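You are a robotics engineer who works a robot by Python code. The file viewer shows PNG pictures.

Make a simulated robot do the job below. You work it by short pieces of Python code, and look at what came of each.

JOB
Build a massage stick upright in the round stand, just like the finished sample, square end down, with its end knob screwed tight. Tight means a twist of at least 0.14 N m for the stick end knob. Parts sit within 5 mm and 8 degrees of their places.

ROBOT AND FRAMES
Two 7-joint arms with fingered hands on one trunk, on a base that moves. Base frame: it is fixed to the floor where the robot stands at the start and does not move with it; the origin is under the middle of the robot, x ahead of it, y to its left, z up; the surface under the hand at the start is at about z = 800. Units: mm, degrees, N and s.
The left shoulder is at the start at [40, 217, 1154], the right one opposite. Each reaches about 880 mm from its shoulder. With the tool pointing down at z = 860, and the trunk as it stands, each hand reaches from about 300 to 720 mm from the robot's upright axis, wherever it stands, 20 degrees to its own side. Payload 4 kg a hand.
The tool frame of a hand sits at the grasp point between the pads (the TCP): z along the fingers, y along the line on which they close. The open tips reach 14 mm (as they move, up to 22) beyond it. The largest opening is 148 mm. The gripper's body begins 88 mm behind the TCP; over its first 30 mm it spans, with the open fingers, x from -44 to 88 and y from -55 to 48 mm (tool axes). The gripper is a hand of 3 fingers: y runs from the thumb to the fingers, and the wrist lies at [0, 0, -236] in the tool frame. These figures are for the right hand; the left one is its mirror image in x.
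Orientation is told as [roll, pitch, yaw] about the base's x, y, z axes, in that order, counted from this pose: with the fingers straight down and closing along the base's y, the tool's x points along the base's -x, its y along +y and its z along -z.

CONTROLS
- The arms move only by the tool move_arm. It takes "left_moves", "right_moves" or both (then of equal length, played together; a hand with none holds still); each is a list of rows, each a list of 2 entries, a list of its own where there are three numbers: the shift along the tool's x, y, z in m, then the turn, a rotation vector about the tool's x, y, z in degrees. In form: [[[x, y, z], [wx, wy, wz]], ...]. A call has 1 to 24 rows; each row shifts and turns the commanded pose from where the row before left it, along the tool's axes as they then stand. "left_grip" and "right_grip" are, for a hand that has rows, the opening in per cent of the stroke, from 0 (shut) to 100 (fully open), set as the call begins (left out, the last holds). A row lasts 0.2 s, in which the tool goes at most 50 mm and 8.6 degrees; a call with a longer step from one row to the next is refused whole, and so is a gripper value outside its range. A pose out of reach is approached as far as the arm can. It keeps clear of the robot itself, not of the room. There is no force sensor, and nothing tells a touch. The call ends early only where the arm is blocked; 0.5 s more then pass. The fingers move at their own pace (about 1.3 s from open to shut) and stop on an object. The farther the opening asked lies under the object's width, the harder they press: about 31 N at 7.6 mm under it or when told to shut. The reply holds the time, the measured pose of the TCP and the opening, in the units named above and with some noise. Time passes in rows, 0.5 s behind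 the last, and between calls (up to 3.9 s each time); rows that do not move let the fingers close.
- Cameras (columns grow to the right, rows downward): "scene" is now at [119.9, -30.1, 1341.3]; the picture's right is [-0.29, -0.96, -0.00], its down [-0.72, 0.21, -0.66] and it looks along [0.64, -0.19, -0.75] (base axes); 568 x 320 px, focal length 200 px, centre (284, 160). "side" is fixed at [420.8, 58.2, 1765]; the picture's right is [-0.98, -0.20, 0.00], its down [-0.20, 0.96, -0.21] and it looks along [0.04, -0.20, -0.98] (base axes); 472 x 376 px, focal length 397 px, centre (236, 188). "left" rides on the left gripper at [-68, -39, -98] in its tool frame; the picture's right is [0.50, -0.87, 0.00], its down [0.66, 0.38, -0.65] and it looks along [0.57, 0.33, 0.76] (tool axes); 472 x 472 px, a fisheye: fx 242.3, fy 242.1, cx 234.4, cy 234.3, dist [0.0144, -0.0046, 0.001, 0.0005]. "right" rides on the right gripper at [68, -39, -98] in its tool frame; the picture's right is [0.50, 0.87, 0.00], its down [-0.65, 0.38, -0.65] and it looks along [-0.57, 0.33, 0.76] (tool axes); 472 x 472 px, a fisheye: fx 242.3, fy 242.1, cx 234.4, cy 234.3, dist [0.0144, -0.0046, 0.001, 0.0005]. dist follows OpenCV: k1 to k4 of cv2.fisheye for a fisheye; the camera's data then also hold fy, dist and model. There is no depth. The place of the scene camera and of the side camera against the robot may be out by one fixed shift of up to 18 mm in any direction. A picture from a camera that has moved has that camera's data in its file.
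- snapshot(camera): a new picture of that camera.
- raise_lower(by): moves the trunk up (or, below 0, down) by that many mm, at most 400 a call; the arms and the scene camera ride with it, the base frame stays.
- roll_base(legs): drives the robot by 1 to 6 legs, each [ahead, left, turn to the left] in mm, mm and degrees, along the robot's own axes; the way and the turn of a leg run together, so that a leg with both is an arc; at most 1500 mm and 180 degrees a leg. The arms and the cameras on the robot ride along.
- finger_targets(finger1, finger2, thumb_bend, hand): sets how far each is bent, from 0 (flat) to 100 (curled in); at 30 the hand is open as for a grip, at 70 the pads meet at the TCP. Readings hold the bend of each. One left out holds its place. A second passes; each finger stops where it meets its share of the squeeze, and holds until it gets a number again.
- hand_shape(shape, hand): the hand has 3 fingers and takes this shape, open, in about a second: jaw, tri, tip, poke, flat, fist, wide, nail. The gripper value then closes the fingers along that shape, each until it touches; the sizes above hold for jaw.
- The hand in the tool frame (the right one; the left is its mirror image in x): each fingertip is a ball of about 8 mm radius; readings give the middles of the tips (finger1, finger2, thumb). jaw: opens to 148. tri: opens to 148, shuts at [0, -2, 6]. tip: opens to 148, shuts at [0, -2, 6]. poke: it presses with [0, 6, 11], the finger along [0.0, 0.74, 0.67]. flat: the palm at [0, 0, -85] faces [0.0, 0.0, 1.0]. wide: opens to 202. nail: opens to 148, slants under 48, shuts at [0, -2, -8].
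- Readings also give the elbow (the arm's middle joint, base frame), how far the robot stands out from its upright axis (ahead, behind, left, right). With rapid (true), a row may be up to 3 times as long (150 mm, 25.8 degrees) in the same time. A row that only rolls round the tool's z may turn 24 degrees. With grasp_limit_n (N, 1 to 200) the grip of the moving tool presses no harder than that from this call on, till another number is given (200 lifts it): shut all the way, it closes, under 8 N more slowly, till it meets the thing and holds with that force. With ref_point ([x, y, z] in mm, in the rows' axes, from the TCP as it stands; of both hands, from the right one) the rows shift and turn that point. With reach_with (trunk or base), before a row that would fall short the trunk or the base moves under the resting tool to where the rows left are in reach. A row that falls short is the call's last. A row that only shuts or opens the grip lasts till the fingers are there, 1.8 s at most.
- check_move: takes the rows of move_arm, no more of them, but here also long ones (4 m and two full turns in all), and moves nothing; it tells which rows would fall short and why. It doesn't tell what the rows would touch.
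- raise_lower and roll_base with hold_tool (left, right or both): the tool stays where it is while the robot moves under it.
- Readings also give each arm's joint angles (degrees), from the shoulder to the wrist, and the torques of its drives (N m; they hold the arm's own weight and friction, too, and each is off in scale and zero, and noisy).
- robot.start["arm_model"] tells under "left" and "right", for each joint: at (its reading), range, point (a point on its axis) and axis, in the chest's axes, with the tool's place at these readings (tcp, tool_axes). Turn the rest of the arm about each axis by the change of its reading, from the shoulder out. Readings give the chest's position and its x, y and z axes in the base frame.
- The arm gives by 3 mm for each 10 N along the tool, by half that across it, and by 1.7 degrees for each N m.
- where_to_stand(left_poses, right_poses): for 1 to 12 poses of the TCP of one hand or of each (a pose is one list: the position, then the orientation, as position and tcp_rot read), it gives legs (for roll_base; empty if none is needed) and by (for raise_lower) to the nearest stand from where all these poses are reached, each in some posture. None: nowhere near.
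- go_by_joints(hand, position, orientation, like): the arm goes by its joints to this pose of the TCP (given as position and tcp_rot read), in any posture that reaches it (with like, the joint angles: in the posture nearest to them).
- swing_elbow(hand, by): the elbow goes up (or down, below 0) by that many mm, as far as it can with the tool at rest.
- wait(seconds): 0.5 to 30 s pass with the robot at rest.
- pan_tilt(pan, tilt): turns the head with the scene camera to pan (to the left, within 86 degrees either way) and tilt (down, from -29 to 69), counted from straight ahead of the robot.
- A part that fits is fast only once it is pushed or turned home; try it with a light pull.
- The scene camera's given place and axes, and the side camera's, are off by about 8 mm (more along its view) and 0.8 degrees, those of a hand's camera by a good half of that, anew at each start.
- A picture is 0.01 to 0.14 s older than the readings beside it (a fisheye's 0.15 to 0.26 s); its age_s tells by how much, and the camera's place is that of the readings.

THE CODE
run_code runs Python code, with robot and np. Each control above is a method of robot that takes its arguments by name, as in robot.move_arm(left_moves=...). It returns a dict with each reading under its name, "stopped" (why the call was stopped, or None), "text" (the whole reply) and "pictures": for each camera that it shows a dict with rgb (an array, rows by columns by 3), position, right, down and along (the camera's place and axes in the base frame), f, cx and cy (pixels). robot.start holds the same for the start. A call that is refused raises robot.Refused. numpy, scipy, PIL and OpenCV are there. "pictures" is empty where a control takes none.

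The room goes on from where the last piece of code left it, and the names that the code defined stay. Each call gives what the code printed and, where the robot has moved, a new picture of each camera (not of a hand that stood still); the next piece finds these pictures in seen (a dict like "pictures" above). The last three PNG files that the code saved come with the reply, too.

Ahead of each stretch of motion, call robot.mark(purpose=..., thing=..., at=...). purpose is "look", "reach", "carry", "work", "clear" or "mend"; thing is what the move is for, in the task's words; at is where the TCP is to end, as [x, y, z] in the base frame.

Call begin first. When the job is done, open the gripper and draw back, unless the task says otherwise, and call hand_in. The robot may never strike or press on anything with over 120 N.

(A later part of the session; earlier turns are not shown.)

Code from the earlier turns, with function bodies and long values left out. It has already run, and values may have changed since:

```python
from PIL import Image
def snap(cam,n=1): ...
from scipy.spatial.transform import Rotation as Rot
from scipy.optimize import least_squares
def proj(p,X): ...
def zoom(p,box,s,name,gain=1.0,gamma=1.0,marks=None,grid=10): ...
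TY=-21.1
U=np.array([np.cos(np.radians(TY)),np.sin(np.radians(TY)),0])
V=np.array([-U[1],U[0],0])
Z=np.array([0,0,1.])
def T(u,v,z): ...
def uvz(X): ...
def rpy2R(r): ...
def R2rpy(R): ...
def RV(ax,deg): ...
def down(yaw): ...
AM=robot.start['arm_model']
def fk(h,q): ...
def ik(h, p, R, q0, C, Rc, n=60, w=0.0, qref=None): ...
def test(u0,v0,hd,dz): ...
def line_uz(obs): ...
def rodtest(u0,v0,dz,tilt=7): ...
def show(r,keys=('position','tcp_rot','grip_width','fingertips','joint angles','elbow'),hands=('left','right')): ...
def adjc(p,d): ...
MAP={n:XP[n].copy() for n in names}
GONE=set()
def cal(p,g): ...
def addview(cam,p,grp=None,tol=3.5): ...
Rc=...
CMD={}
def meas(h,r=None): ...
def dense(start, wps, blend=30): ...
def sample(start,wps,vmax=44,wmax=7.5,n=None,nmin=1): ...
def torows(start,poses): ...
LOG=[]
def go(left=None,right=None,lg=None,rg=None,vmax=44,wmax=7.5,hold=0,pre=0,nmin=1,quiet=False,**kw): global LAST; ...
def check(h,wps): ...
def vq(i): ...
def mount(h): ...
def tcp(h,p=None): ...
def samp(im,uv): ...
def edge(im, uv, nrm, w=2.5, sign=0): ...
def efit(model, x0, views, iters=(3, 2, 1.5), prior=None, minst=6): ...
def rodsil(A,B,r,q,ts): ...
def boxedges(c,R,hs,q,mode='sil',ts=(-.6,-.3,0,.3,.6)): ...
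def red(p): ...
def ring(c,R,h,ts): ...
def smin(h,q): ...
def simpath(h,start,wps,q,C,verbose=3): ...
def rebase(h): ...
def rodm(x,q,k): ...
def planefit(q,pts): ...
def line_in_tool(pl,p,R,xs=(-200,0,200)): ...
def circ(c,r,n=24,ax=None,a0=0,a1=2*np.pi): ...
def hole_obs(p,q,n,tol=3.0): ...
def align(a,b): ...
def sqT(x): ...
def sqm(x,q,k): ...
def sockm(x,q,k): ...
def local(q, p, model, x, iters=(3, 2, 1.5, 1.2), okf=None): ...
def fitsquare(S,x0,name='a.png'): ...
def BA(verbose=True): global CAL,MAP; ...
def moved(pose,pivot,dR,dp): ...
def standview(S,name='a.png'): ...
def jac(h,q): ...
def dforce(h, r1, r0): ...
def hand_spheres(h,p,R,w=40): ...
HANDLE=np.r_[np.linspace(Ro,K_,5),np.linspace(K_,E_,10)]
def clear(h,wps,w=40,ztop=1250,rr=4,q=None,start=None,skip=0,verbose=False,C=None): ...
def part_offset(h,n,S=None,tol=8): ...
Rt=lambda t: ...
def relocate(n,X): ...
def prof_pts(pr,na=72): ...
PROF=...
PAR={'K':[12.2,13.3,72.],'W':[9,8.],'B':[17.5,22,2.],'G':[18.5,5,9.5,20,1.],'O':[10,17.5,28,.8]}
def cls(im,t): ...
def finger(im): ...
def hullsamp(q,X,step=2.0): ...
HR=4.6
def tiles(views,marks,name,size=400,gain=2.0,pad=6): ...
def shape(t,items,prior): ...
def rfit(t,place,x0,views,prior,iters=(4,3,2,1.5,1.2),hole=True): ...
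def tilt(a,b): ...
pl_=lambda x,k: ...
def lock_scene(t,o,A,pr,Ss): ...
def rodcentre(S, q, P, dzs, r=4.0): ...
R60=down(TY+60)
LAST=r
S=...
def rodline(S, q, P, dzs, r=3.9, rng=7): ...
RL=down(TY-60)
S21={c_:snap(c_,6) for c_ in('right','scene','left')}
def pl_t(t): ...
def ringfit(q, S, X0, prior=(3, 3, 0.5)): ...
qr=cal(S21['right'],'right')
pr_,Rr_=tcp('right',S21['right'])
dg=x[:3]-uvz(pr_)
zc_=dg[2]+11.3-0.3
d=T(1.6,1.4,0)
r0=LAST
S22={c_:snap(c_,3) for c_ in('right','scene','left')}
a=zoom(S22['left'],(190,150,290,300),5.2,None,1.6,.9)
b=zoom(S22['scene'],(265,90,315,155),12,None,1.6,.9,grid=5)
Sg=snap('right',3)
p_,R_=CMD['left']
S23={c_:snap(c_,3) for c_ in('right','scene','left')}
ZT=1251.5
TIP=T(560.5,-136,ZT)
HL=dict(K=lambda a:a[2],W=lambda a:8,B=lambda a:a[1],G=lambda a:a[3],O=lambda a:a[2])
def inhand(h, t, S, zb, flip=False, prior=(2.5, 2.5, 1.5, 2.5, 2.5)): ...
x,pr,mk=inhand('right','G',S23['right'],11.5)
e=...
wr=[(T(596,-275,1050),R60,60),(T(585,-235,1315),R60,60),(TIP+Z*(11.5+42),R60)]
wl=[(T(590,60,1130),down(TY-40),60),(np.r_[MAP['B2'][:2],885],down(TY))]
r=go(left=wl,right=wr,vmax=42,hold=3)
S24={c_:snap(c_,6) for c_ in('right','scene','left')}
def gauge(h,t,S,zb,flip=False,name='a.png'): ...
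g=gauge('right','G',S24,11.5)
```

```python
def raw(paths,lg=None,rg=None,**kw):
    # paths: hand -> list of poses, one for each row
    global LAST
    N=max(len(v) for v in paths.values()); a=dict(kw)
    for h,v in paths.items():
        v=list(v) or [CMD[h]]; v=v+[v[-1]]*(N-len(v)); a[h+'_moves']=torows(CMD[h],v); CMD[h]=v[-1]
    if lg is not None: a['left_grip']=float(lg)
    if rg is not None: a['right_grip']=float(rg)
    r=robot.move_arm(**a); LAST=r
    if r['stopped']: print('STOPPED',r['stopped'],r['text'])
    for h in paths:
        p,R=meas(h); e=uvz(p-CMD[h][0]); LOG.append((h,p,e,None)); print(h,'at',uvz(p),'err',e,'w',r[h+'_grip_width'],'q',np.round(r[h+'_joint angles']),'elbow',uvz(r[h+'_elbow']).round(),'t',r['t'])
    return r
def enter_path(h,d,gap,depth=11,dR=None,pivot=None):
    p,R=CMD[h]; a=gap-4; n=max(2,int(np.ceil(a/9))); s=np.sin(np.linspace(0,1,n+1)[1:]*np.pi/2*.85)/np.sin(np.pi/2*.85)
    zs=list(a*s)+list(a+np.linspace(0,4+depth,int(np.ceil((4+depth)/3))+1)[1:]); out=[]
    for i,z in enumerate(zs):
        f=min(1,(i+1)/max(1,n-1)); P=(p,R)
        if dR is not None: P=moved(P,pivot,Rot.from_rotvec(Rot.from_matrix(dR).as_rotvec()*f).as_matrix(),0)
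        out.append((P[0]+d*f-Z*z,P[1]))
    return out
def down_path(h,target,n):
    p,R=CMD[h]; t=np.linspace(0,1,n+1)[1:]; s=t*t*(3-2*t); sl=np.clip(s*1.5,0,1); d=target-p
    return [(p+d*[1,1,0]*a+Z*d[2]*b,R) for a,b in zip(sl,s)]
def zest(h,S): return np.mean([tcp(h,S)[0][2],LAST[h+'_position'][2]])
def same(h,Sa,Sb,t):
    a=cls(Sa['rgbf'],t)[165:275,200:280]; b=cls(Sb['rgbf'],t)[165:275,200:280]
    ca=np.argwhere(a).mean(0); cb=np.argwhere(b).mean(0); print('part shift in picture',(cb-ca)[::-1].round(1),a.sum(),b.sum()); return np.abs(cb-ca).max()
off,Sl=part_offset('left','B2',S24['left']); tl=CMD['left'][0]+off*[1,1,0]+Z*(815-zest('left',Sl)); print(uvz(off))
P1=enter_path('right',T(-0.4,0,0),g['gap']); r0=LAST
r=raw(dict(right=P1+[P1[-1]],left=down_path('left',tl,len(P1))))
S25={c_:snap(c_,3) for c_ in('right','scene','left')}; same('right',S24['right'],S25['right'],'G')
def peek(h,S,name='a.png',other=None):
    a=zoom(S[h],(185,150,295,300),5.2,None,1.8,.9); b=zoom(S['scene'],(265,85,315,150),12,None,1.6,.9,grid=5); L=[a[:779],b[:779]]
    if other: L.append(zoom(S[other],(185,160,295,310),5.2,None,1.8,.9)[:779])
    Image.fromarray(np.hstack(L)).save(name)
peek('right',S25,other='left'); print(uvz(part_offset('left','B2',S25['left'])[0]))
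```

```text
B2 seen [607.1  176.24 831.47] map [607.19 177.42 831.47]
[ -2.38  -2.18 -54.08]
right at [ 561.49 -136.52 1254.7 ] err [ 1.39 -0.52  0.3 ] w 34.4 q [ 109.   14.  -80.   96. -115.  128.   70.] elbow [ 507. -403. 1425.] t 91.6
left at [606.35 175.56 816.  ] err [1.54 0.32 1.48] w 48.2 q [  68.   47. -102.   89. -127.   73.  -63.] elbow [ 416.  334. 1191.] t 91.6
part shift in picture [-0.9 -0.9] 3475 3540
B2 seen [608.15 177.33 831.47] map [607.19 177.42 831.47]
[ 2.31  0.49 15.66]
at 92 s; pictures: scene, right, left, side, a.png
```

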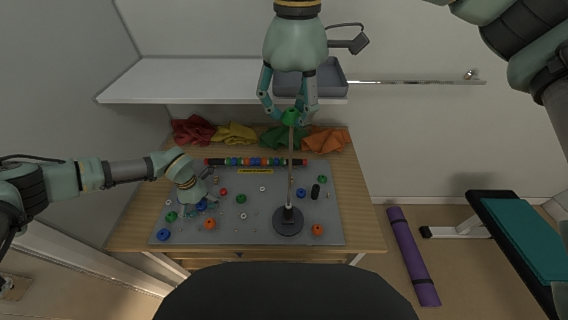

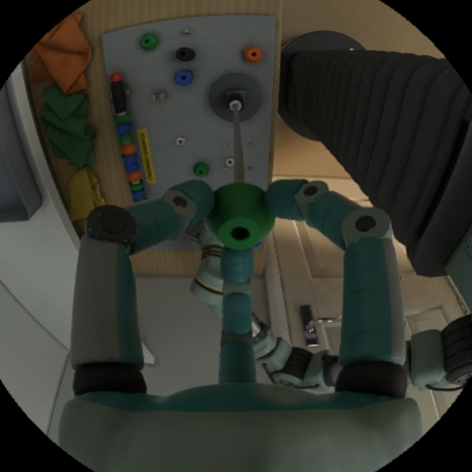

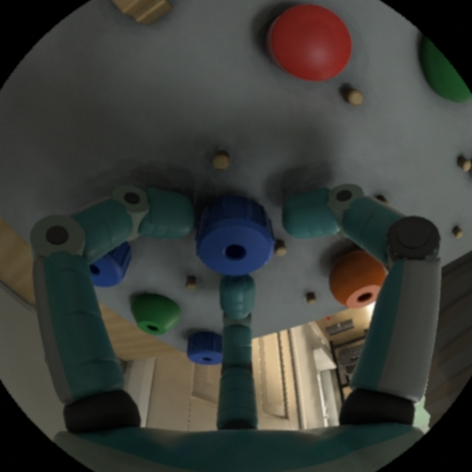

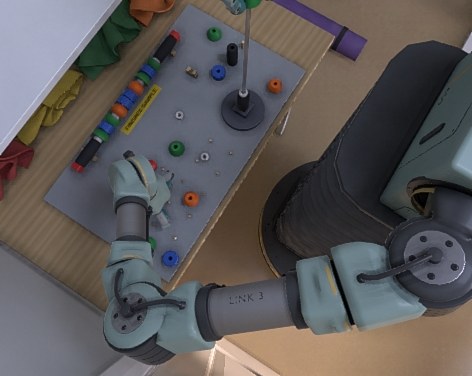

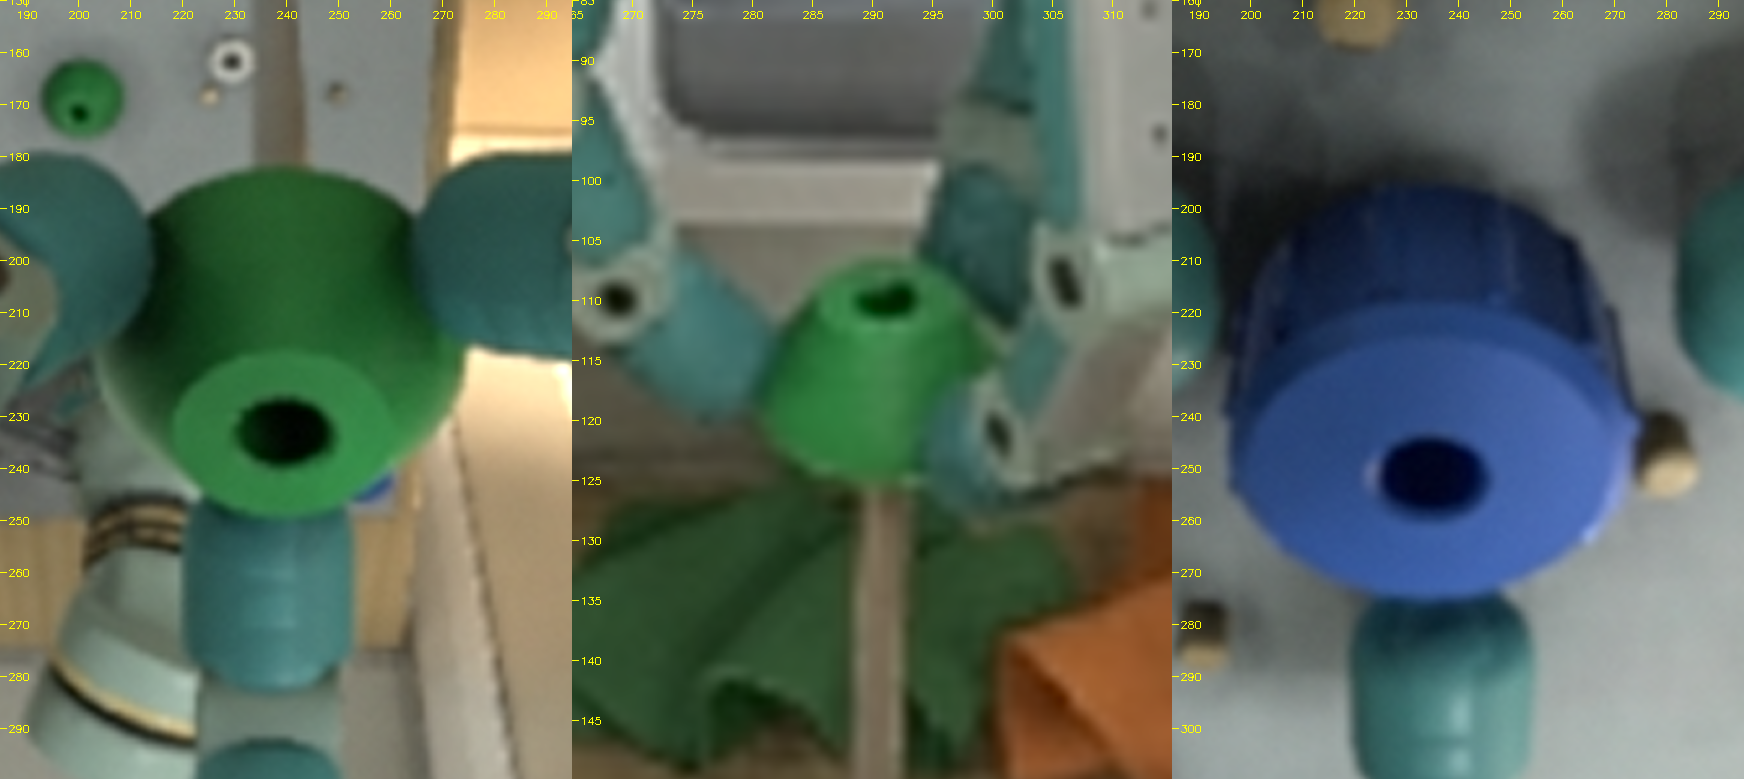

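```python
r=go(right=[(CMD['right'][0]-Z*50,CMD['right'][1])],left=[(CMD['left'][0]+T(1.8,0.4,-0.5),CMD['left'][1])],vmax=16)
robot.mark(purpose='clear',thing='first green cone',at=CMD['right'][0].tolist())
r=go(left=[],right=[],lg=0,rg=38,grasp_limit_n=7,hold=2); print(r['left_fingertips'],r['right_fingertips'])
GONE.add('B2')
def sim(h,start,wps,q,C=None,w=48):
    C=np.array(LAST['chest position']); ps=sample(start,wps,n=max(10,sample(start,wps))); lo,hi=np.array(AM[h]['range']).T
    o=dict(err=0,smin=9,lim=999,ev=-999,handle=999,rod=999,chest=999)
    for p,R in ps:
        q,e,a,pts=ik(h,p,R,q,C,Rc,n=25); o['err']=max(o['err'],e+a); o['smin']=min(o['smin'],smin(h,q)); o['lim']=min(o['lim'],np.minimum(q-lo,hi-q).min())
        o['ev']=max(o['ev'],uvz(pts[3])[1]); o['handle']=min(o['handle'],np.linalg.norm(HANDLE-pts[3],axis=1).min())
        X,r=hand_spheres(h,p,R,w); X=np.r_[X,np.linspace(pts[3],pts[5],6)]; r=np.r_[r,[55,45,40,40,45,50]]; Y=uvz(X)
        o['rod']=min(o['rod'],(np.hypot(np.hypot(Y[:,0]-560,Y[:,1]+136),np.clip(Y[:,2]-ZT,0,None))-r-4).min()); o['chest']=min(o['chest'],(Y[:,0]-r).min())
    return q,{k:round(float(v),2) for k,v in o.items()},uvz(pts[3]).round()
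qL=ik('left',T(642,40,830),down(TY),np.array(LAST['left_joint angles']),np.array(LAST['chest position']),Rc)[0]; qR=np.array(LAST['right_joint angles'])
for H_ in([440,-110,1120],[440,-110,1200],[450,-60,1150],[560,-110,1350]):
  for az in(0,):
    RLh=RV(Z,az)@RV(U,-90)@down(TY); RRh=RV(Z,az)@RV(U,90)@down(TY+60)
    print(H_,az,'L',sim('left',(T(642,40,830),down(TY)),[(T(600,40,900),down(TY),40),(T(*H_),RLh)],qL))
    print(H_,az,'R',sim('right',(T(500,-180,1210),R60),[(T(*H_),RRh)],qR))
```

```text
left rows 5 at [608.59 175.88 815.6 ] err [1.97 0.24 1.58] [-0.2  0.  -0.1] w 48.2 q [  68.   47. -102.   88. -126.   73.  -63.] elbow [ 421.  334. 1191.] chest z 1297.8 t 93.1
right rows 5 at [ 559.98 -136.78 1205.1 ] err [-0.12 -0.78  0.7 ] [-0.02  0.36 -0.1 ] w 33.9 q [ 104.   15.  -81.  101. -118.  124.   75.] elbow [ 516. -411. 1391.] chest z 1297.8 t 93.1
left rows 3 at [608.4  175.81 815.5 ] err [1.78 0.17 1.48] [-0.2  0.1 -0.1] w 31.3 q [  68.   47. -102.   88. -126.   73.  -63.] elbow [ 418.  336. 1191.] chest z 1297.8 t 94.6
right rows 3 at [ 559.91 -136.59 1205.2 ] err [-0.19 -0.59  0.8 ] [-0.02  0.36 -0.1 ] w 57.3 q [ 104.   15.  -81.  101. -118.  124.   75.] elbow [ 516. -411. 1391.] chest z 1297.8 t 94.6
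[[-19.4, 11.2, -8.3], [19.7, 11.2, -9.0], [0.4, -24.3, -8.3]] [[31.1, 17.2, 6.1], [-30.8, 17.6, 6.0], [-0.3, -35.9, 5.0]]
[440, -110, 1120] 0 L (array([ 28.76,  53.03, -54.11, 132.28, -61.02,  30.16, -78.52]), {'err': 0.03, 'smin': 0.2, 'lim': 11.72, 'ev': 385.59, 'handle': 83.62, 'rod': 69.63, 'chest': 246.59}, array([ 302.,  367., 1098.]))
[440, -110, 1120] 0 R (array([ 15.15,  35.52, -33.08, 132.6 , -92.83,  51.22,  58.85]), {'err': 0.02, 'smin': 0.25, 'lim': 4.61, 'ev': -461.22, 'handle': 947.9, 'rod': 46.01, 'chest': 219.51}, array([ 275., -542., 1009.]))
[440, -110, 1200] 0 L (array([ 41.22,  55.41, -53.69, 139.89, -68.47,  25.91, -54.17]), {'err': 0.02, 'smin': 0.16, 'lim': 4.11, 'ev': 390.29, 'handle': 119.26, 'rod': 69.85, 'chest': 279.23}, array([ 334.,  377., 1139.]))
[440, -110, 1200] 0 R (array([  23.83,   31.74,  -26.4 ,  140.23, -101.99,   58.13,   79.59]), {'err': 0.02, 'smin': 0.26, 'lim': 2.7, 'ev': -460.99, 'handle': 929.11, 'rod': 46.01, 'chest': 268.0}, array([ 323., -524., 1019.]))
[450, -60, 1150] 0 L (array([ 30.21,  61.74, -49.73, 131.73, -45.58,  36.04, -90.09]), {'err': 0.02, 'smin': 0.24, 'lim': 12.27, 'ev': 407.63, 'handle': 118.8, 'rod': 92.5, 'chest': 230.09}, array([ 285.,  401., 1142.]))
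[450, -60, 1150] 0 R (array([  22.64,   27.06,  -37.44,  133.29, -107.02,   52.59,   74.02]), {'err': 0.02, 'smin': 0.25, 'lim': 5.93, 'ev': -459.17, 'handle': 898.58, 'rod': 29.18, 'chest': 265.54}, array([ 321., -493., 1000.]))
[560, -110, 1350] 0 L (array([ 65.77,  43.78, -44.84, 117.02, -65.22,  46.3 , -45.78]), {'err': 0.02, 'smin': 0.28, 'lim': 26.98, 'ev': 357.6, 'handle': 222.58, 'rod': 37.1, 'chest': 358.25}, array([ 434.,  327., 1204.]))
[560, -110, 1350] 0 R (array([ 53.97,  22.39, -21.44, 117.29, -98.03,  72.56,  83.74]), {'err': 0.01, 'smin': 0.34, 'lim': 25.89, 'ev': -460.89, 'handle': 893.36, 'rod': 9.0, 'chest': 408.02}, array([ 463., -472., 1120.]))
at 95 s; pictures: scene, right, left, side
```

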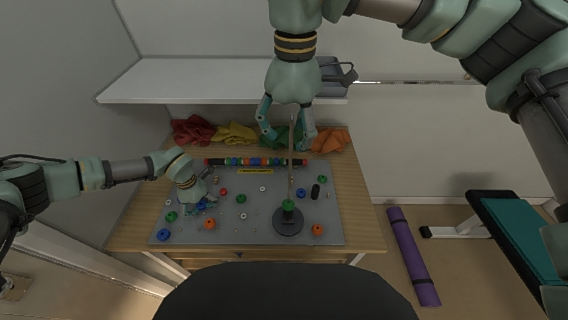

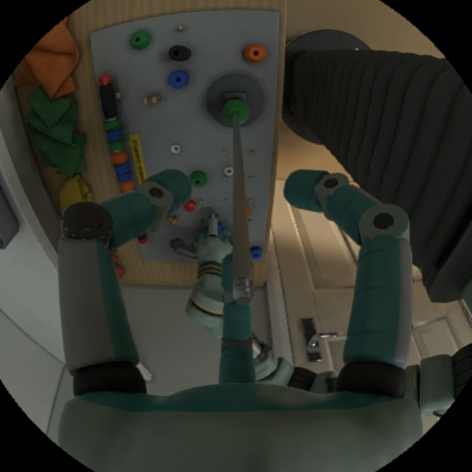

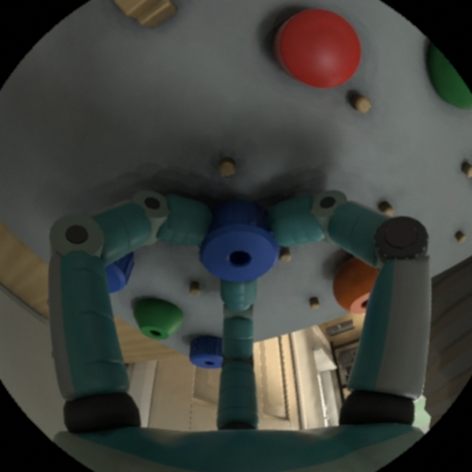

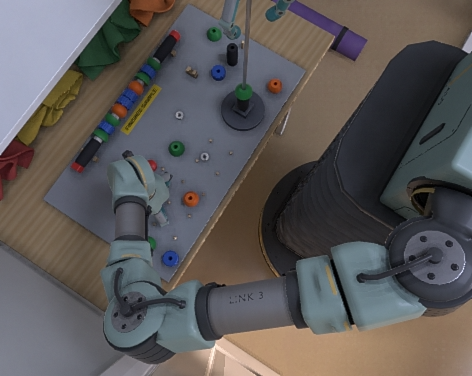

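```python
def both_clear(wl,wr,w=45):
    n=max(sample(CMD['left'],wl,42),sample(CMD['right'],wr,42)); a=sample(CMD['left'],wl,42,n=n); b=sample(CMD['right'],wr,42,n=n); m=[]
    for (p,R),(p2,R2) in zip(a,b):
        X,r=hand_spheres('left',p,R,w); X2,r2=hand_spheres('right',p2,R2,w); m.append((np.linalg.norm(X[:,None]-X2[None],axis=2)-r[:,None]-r2[None]).min())
    print('hand to hand',round(min(m)),'rows',n)
def sync():
    for h in('left','right'):
        e=np.mean([l[2] for l in LOG if l[0]==h][-4:],0); CMD[h]=(CMD[h][0]+T(*e),CMD[h][1])
        LOG[:]=[(l[0],l[1],l[2]-e,l[3]) if l[0]==h else l for l in LOG]
sync()
HO=T(550,-185,1350); RLh=RV(U,-90)@down(TY-60); RRh=RV(U,90)@down(TY+60)
p_,R_=CMD['left']; pr_,Rr_=CMD['right']
wl=[(p_+Z*45,R_,25),(T(600,20,1230),down(TY-45),60),(T(575,-70,1310),RL,30),(TIP+Z*(5+40),RL)]
wr=[(pr_+Z*85,Rr_,25),(HO-V*150,RRh)]
clear('left',wl,w=36,ztop=ZT); clear('right',wr,w=56,ztop=ZT); both_clear(wl,wr)
robot.mark(purpose='carry',thing='first blue roller',at=(TIP-Z*50).tolist())
r=go(left=wl,right=wr,vmax=42,hold=3)
S26={c_:snap(c_,6) for c_ in('scene','left')}
g=gauge('left','B',S26,5)
```

```text
left {'rod': 34, 'shelf': 100, 'wall': 47, 'handle': 149} ik err 0.0 q end [ 122.   11.  -92.   88.  -98.  117. -111.]
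right {'rod': 22, 'shelf': 173, 'wall': 518, 'handle': 851} ik err 0.0 q end [ 46.  53. -10. 105. -63.  86.  52.]
hand to hand 78 rows 17
left rows 20 at [ 559.39 -135.51 1297.  ] err [-1.11  0.49  0.5 ] [0.09 0.05 0.  ] w 31.2 q [ 123.   12.  -92.   90.  -97.  116. -110.] elbow [ 474.  132. 1496.] chest z 1298.1 t 99.5
right rows 20 at [ 550.93 -334.71 1350.7 ] err [0.93 0.29 0.7 ] [0.2  0.2  0.05] w 57.3 q [ 45.  52.  -8. 106. -65.  86.  54.] elbow [ 352. -629. 1159.] chest z 1298.1 t 99.5
part [ 559.68 -134.25 1293.45    0.42   -0.52] res 0.15 in tool [-0.28  0.08  3.83]
scene shift [ 1.89 -0.68] 0.16292997490921352
gap 41.6 hand -0.4 -0.002 0.58 [-1.   -0.02  0.  ] scene 1.8 -0.002 0.63 => move [0.36 1.79 0.  ]
at 100 s; pictures: scene, right, left, side, a.png
```

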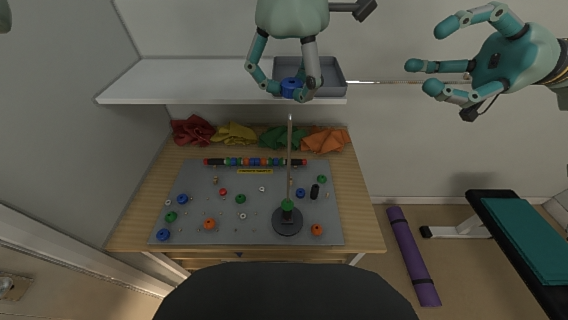

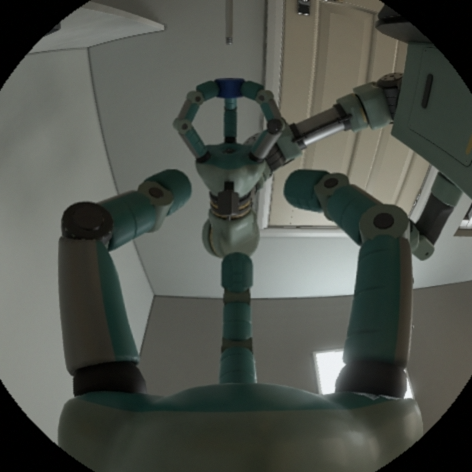

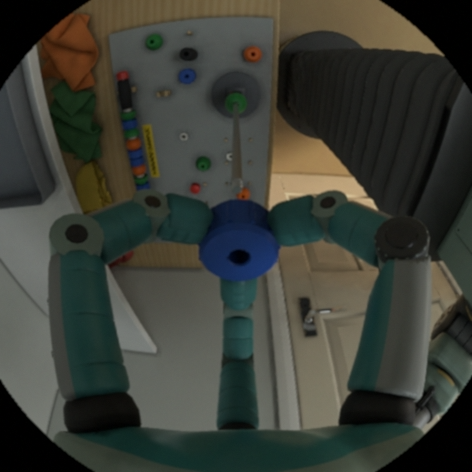

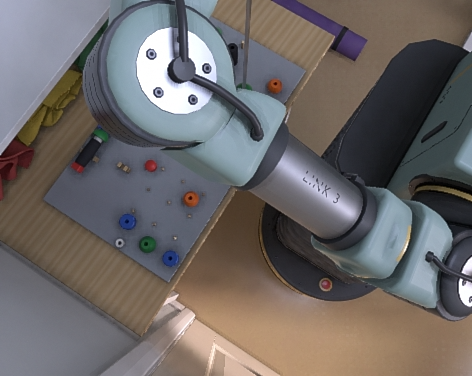

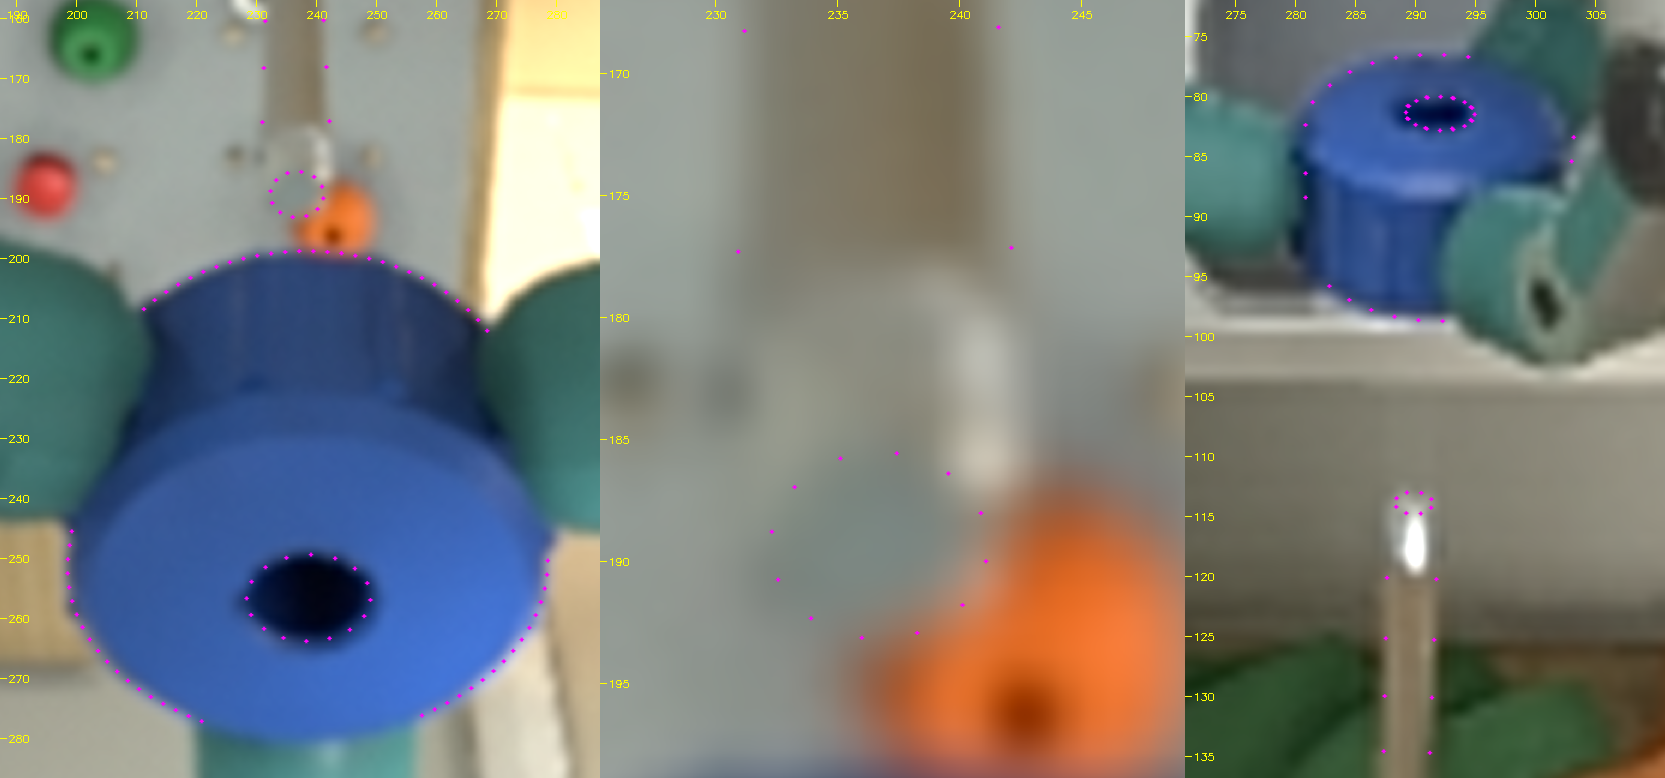

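```python
def thread(h,t,S,g,d,deep,other=None,depth=11):
    P1=enter_path(h,d,g['gap'],depth); paths={h:P1+[P1[-1]]}
    if other: paths[other[0]]=down_path(other[0],other[1],len(P1))
    raw(paths); S2_={c_:snap(c_,3) for c_ in('right','scene','left')}
    peek(h,S2_,other=other[0] if other else None)
    return S2_,same(h,S[h],S2_[h],t)
S27,sh=thread('left','B',S26,g,T(0.4,1.4,0),0)
if sh<2.5:
    r=go(left=[(CMD['left'][0]-Z*44,CMD['left'][1])],vmax=16)
    robot.mark(purpose='clear',thing='first blue roller',at=CMD['left'][0].tolist())
    r=go(left=[],lg=32.5,hold=2)
```

```text
left at [ 559.21 -133.11 1243.3 ] err [-1.69  1.49 -0.6 ] w 31.1 q [ 117.   13.  -92.   96. -100.  111. -103.] elbow [ 491.  142. 1462.] t 101.9
part shift in picture [0.3 0. ] 4691 4715
left rows 3 at [ 560.06 -133.64 1200.5 ] err [-0.84  0.96  0.6 ] [ 0.22  0.01 -0.  ] w 30.8 q [ 112.   14.  -93.  100. -104.  108.  -98.] elbow [ 505.  146. 1433.] chest z 1298.8 t 103.0
left rows 3 at [ 560.06 -133.64 1200.8 ] err [-0.84  0.96  0.9 ] [ 0.22  0.01 -0.  ] w 48.9 q [ 112.   14.  -92.  100. -104.  108.  -98.] elbow [ 505.  146. 1433.] chest z 1298.8 t 104.4
at 104 s; pictures: scene, left, side, a.png
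```

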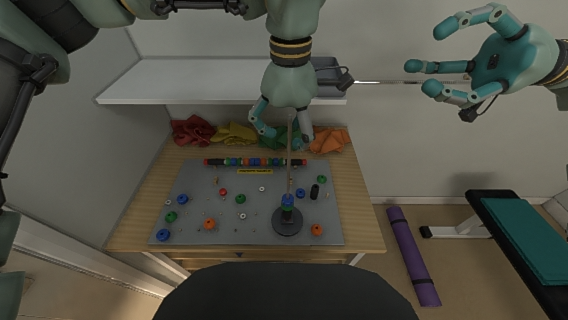

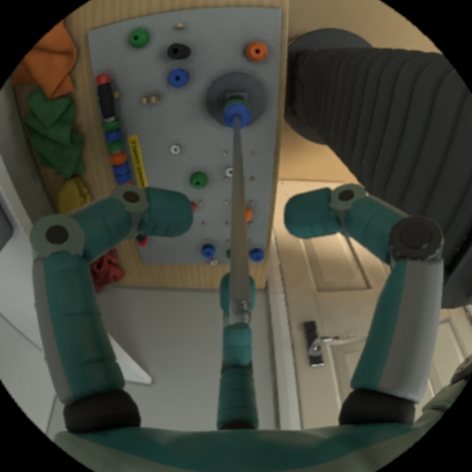

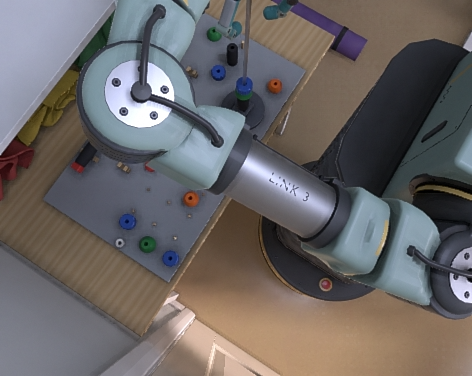

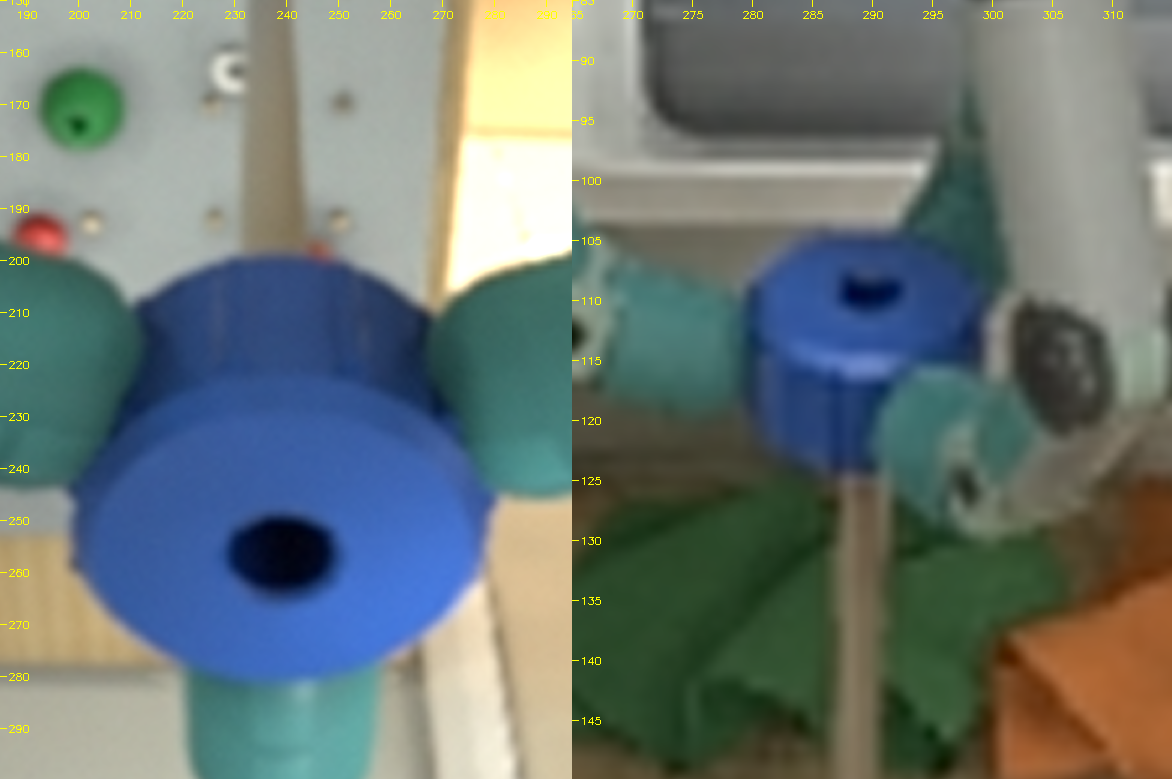

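```python
sync(); p_,R_=CMD['left']
wl=[(p_+T(0,85,4),R_,35),(T(620,20,1050),down(TY-30),60),(np.r_[MAP['G2'][:2],862],down(TY-10))]
clear('left',wl,w=48,ztop=ZT)
robot.mark(purpose='reach',thing='second green cone',at=np.r_[MAP['G2'][:2],808.5].tolist())
r=go(left=wl,vmax=42,hold=2)
def pick_down(h,n,z,S=None,n_rows=7,tol=8):
    off,S=part_offset(h,n,S,tol); t=CMD[h][0]+off*[1,1,0]+Z*(z-zest(h,S)); print(uvz(off)); return t
tl=pick_down('left','G2',809.5)
P_=down_path('left',tl,7); r=raw(dict(left=P_+[P_[-1]]))
S28=snap('left',4)
x,pr,mk=inhand('left','G',S28,-2,prior=(3,3,3,.1,.1))
zoom(S28,(160,160,320,320),5,'a.png',1.8,.9,marks=mk); print(r['left_fingertips'])
```

```text
left {'rod': 10, 'shelf': 86, 'wall': 130, 'handle': 223} ik err 0.0 q end [  74.   30. -102.   86. -127.   82.  -64.]
left rows 15 at [643.93  39.57 862.4 ] err [ 1.24 -0.97  0.4 ] [ 0.05 -0.31  0.1 ] w 48.9 q [  74.   31. -102.   87. -128.   82.  -63.] elbow [ 483.  249. 1204.] chest z 1297.8 t 108.0
G2 seen [641.57  42.39 829.59] map [642.69  40.54 829.59]
[ -1.73   0.51 -33.87]
left at [641.73  40.   808.7 ] err [ 0.76 -1.05  0.13] w 48.1 q [  69.   29. -102.   81. -129.   77.  -64.] elbow [ 479.  234. 1171.] t 109.7
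part [643.41  40.79 807.37  -0.    -0.05] res 0.22 in tool [-1.14 -0.11  1.72]
[[-27.4, 16.0, -8.3], [28.3, 15.5, -8.2], [-0.3, -32.5, -7.9]]
at 110 s; pictures: scene, left, side, a.png
```

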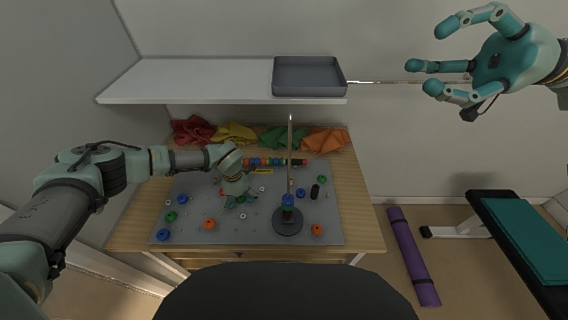

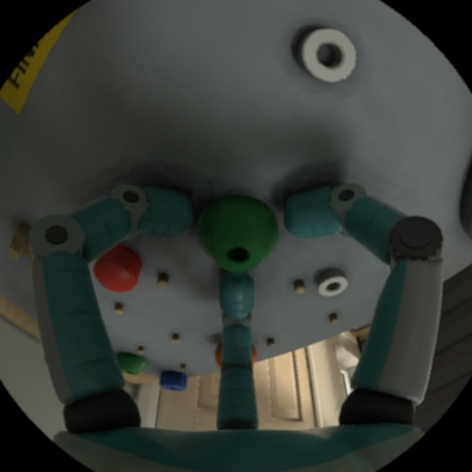

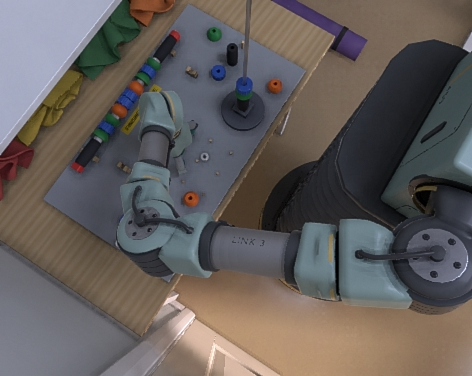

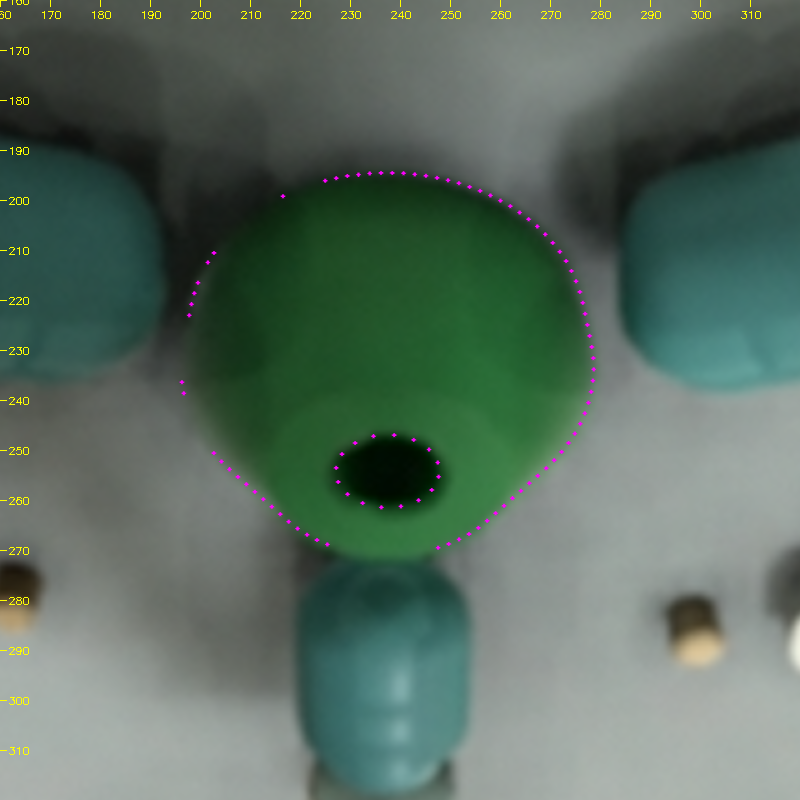

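```python
def pnp(h,S,ns,tol=8):
    q=cal(S,h); ob={n:hole_obs(S,q,n,tol) for n in ns}; ob={n:u for n,u in ob.items() if u is not None}
    def f(d):
        q2=adjc(q,np.r_[0,0,0,d[3:]]); q2['position']=q2['position']+T(*d[:3])
        return np.r_[np.concatenate([(proj(q2,MAP[n])[0]-u)/.3 for n,u in ob.items()]),d[:3]/3,d[3:]/.1]
    s=least_squares(f,np.zeros(6)); p=tcp(h,S)[0]+T(*s.x[:3]); print(list(ob),'shift',s.x,'tcp',uvz(p),np.round(s.fun[:-6],1)); return p
pnp('left',S28,['W1','G2','W3'])
q=cal(S28,'left')
for n,uv in(('W1',(328,55)),('W3',(333,283))):
    x_,_=ringfit(q,S28,uvz(MAP[n]),(3,3,3)); print(n,x_,uvz(MAP[n]))
x_,_=ringfit(cal(S,'left'),S,[668,-107,817.5],(3,3,3)); print('at the spacer touch',x_,uvz(tcp('left',S)[0]))
```

```text
['W1', 'G2'] shift [-0.62 -0.18  3.71 -0.   -0.    0.01] tcp [641.68  40.92 812.79] [ 0.1  0.  -0.1  0. ]
W1 [687.02 -35.43 814.63] [686.2  -35.66 817.5 ]
W3 [573.82  20.1  814.52] [572.13  20.41 817.52]
at the spacer touch [ 665.63 -106.85  816.96] [ 667.4  -106.96  809.09]
at 110 s; pictures: none, as the robot has not moved
```

```python
p_,R_=CMD['left']
r=go(left=[(p_+T(0.8,0,-2.3),R_)],hold=0); print(r['left_fingertips'])
r=go(left=[],lg=0,grasp_limit_n=6,hold=2); print(r['left_fingertips'])
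Sg=snap('left',2); GONE.add('G2')
robot.mark(purpose='carry',thing='second green cone',at=HO.tolist())
r=go(left=[(CMD['left'][0]+Z*24,R_)],vmax=9,hold=1); print(r['left_fingertips'])
S29=snap('left',4); x,pr,mk=inhand('left','G',S29,-0.5,prior=(3,3,3,3,3))
Image.fromarray(np.hstack([zoom(Sg,(170,180,310,310),5.5,None,1.8,.9),zoom(S29,(170,180,310,310),5.5,None,1.8,.9,marks=mk)])).save('a.png')
```

```text
left rows 1 at [641.47  40.65 807.9 ] err [-0.29 -0.39  1.63] [ 0.15 -0.33  0.1 ] w 48.5 q [  68.   28. -102.   80. -129.   77.  -64.] elbow [ 482.  233. 1170.] chest z 1297.9 t 110.5
[[-27.7, 15.8, -8.5], [28.1, 15.6, -9.0], [-0.3, -32.0, -8.7]]
left rows 3 at [642.03  39.48 806.1 ] err [ 0.27 -1.57 -0.17] [ 0.11 -0.53  0.  ] w 36.7 q [  68.   28. -102.   80. -129.   77.  -64.] elbow [ 482.  233. 1170.] chest z 1298.3 t 111.8
[[-21.9, 11.9, -9.1], [22.7, 12.8, -8.5], [0.1, -25.2, -8.8]]
left rows 4 at [642.63  39.6  829.9 ] err [ 0.87 -1.45 -0.37] [ 0.16 -0.23  0.  ] w 36.1 q [  71.   30. -102.   84. -128.   79.  -63.] elbow [ 481.  243. 1182.] chest z 1298.3 t 112.9
[[-21.9, 11.9, -9.1], [22.7, 12.8, -8.5], [0.1, -25.2, -8.8]]
part [641.69  41.52 832.26  -1.16  -0.99] res 0.19 in tool [ 0.99  0.16 -3.29]
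at 113 s; pictures: scene, left, side, a.png
```

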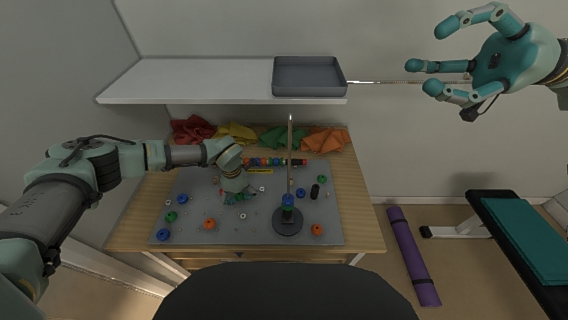

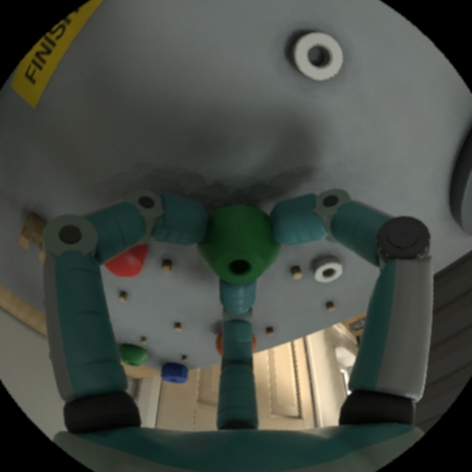

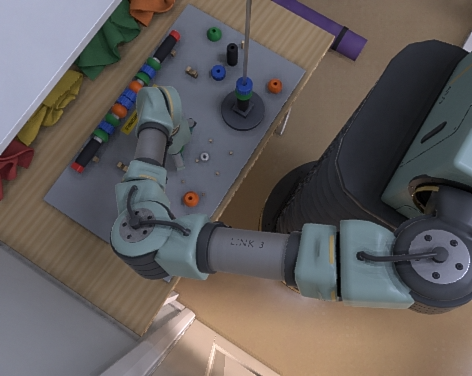

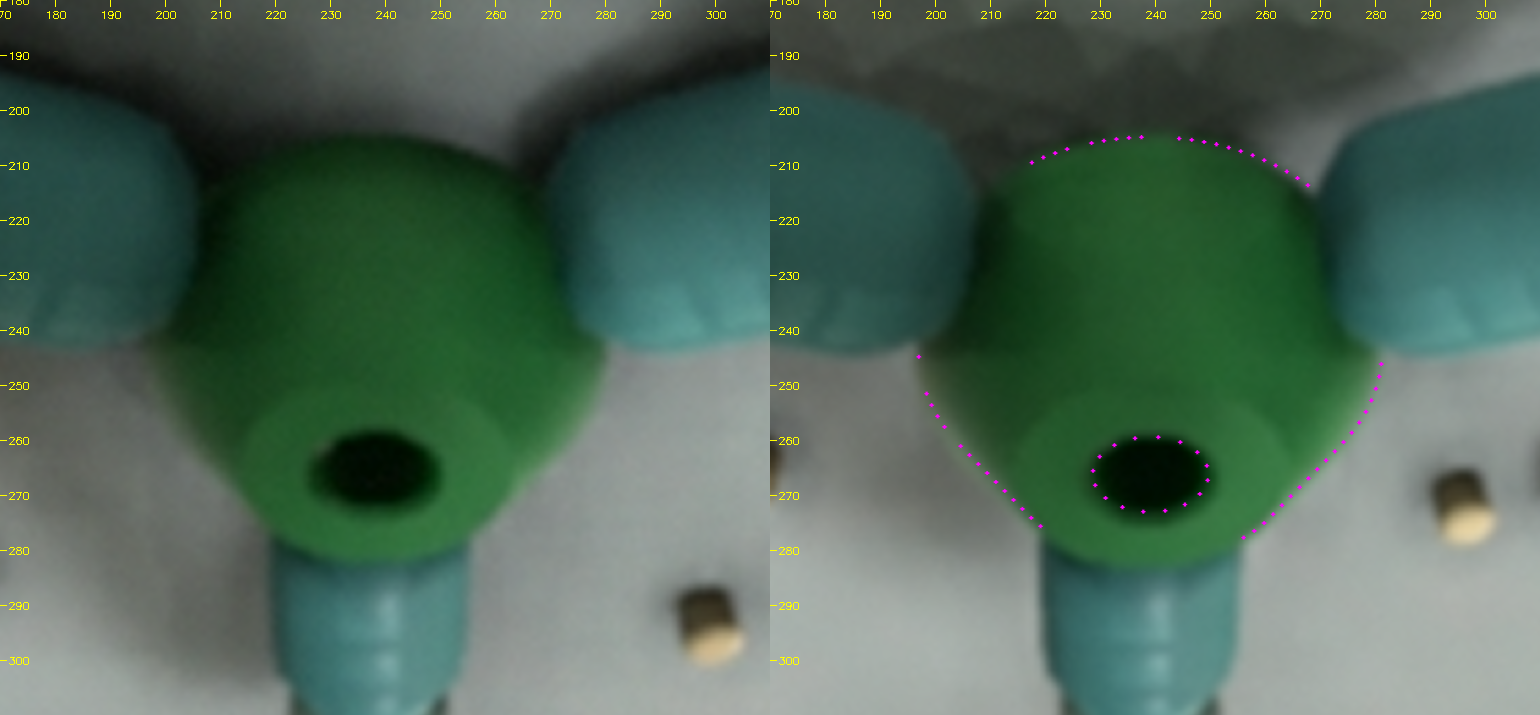

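```python
sync(); p_,R_=CMD['left']
wl=[(T(615,30,1050),down(TY-30),60),(T(570,-50,1330),RV(U,-50)@down(TY-55),60),(HO,RLh)]
wr=[(HO-V*42,RRh)]
clear('left',wl,w=38,ztop=ZT); clear('right',wr,w=56,ztop=ZT); print(sim('left',CMD['left'],wl,np.array(LAST['left_joint angles'])))
r=go(left=wl,right=wr,vmax=42,wmax=7,hold=3)
S30={c_:snap(c_,5) for c_ in('right','scene','left')}
def cone_offered(S,name='a.png'):
    # the cone in the left hand, as the right camera sees it; returns the middle of its wide face in the right tool frame
    q=cal(S['right'],'right'); pr_,Rr_=tcp('right',S['right']); pl_,Rl_=tcp('left',S['left']); prf=PROF['G'](PAR['G'])
    o0=pl_+Rl_@np.array([0.8,0.2,-3]); A0=Rl_@np.diag([1.,-1,-1])
    def m(x,q,k):
        o=o0+Rr_@x[:3]; a,b=circ(o,PAR['G'][0],48,A0); c,d=circ(o,HR,20,A0); return np.r_[a,c],np.r_[b,d]
    x=np.zeros(3); im=S['right']['rgbf']
    for w in(7,5,3,2,1.5):
        X,Tn=m(x,q,0); uv=proj(q,X); t=proj(q,X+.05*Tn)-uv; t/=np.linalg.norm(t,axis=1)[:,None]; n=np.c_[-t[:,1],t[:,0]]; n*=np.sign(((uv-uv[48:].mean(0))*n).sum(1))[:,None]
        gch=im[...,1]-im[...,2]
        e,st=edge(gch,uv[:48],n[:48],w,-1); e2,st2=edge(im[...,1],uv[48:],n[48:],min(w,5),1); e=np.r_[e,e2]; ok=np.r_[(st>2)&~finger(samp(im,e[:48]+2.5*n[:48])),st2>2]
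        s=least_squares(lambda y:np.r_[((proj(q,m(y,q,0)[0])-e)*n).sum(1)*ok,y*.4/2],x,loss='cauchy',f_scale=.5); x=s.x
    c=Rr_.T@(o0+Rr_@x-pr_); print('by the readings',Rr_.T@(o0-pr_),'by the picture',c)
    a=zoom(S['right'],(170,130,310,290),4.9,None,2.4,.8,marks=proj(q,m(x,q,0)[0])[ok]); b=zoom(S['left'],(170,130,310,290),4.9,None,1.7,.9)
    cc=proj(cal(S['scene'],'scene1'),o0)[0]; d=zoom(S['scene'],(cc[0]-45,cc[1]-35,cc[0]+45,cc[1]+35),9,None,1.5,.9)
    Image.fromarray(np.hstack([a[:780],b[:780]])).save(name); Image.fromarray(d).save('b.png'); return c,Rr_
c,Rr_=cone_offered(S30)
```

```text
left {'rod': 34, 'shelf': 91, 'wall': 55, 'handle': 207} ik err 0.0 q end [ 72.  36. -54. 119. -76.  35. -90.]
right {'rod': 107, 'shelf': 208, 'wall': 661, 'handle': 936} ik err 0.0 q end [ 51.  42. -18. 115. -74.  71.  70.]
(array([ 71.75,  36.25, -54.44, 119.09, -76.37,  35.46, -90.37]), {'err': 0.02, 'smin': 0.21, 'lim': 24.91, 'ev': 337.85, 'handle': 271.09, 'rod': 31.23, 'chest': 378.18}, array([ 469.,  284., 1219.]))
left rows 24 at [ 549.12 -183.63 1348.3 ] err [-0.88  1.37 -1.7 ] [0.2  0.2  0.05] w 35.2 q [ 72.  37. -54. 121. -78.  35. -89.] elbow [ 468.  285. 1223.] chest z 1299.1 t 118.6
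right rows 24 at [ 551.96 -228.2  1350.3 ] err [ 1.96 -1.2   0.3 ] [ 0.2  -0.   -0.05] w 57.3 q [ 51.  42. -17. 116. -74.  71.  71.] elbow [ 400. -581. 1147.] chest z 1299.1 t 118.6
by the readings [ 3.22  1.91 47.87] by the picture [ 0.89  3.76 46.32]
at 119 s; pictures: scene, right, left, side, a.png, b.png
```

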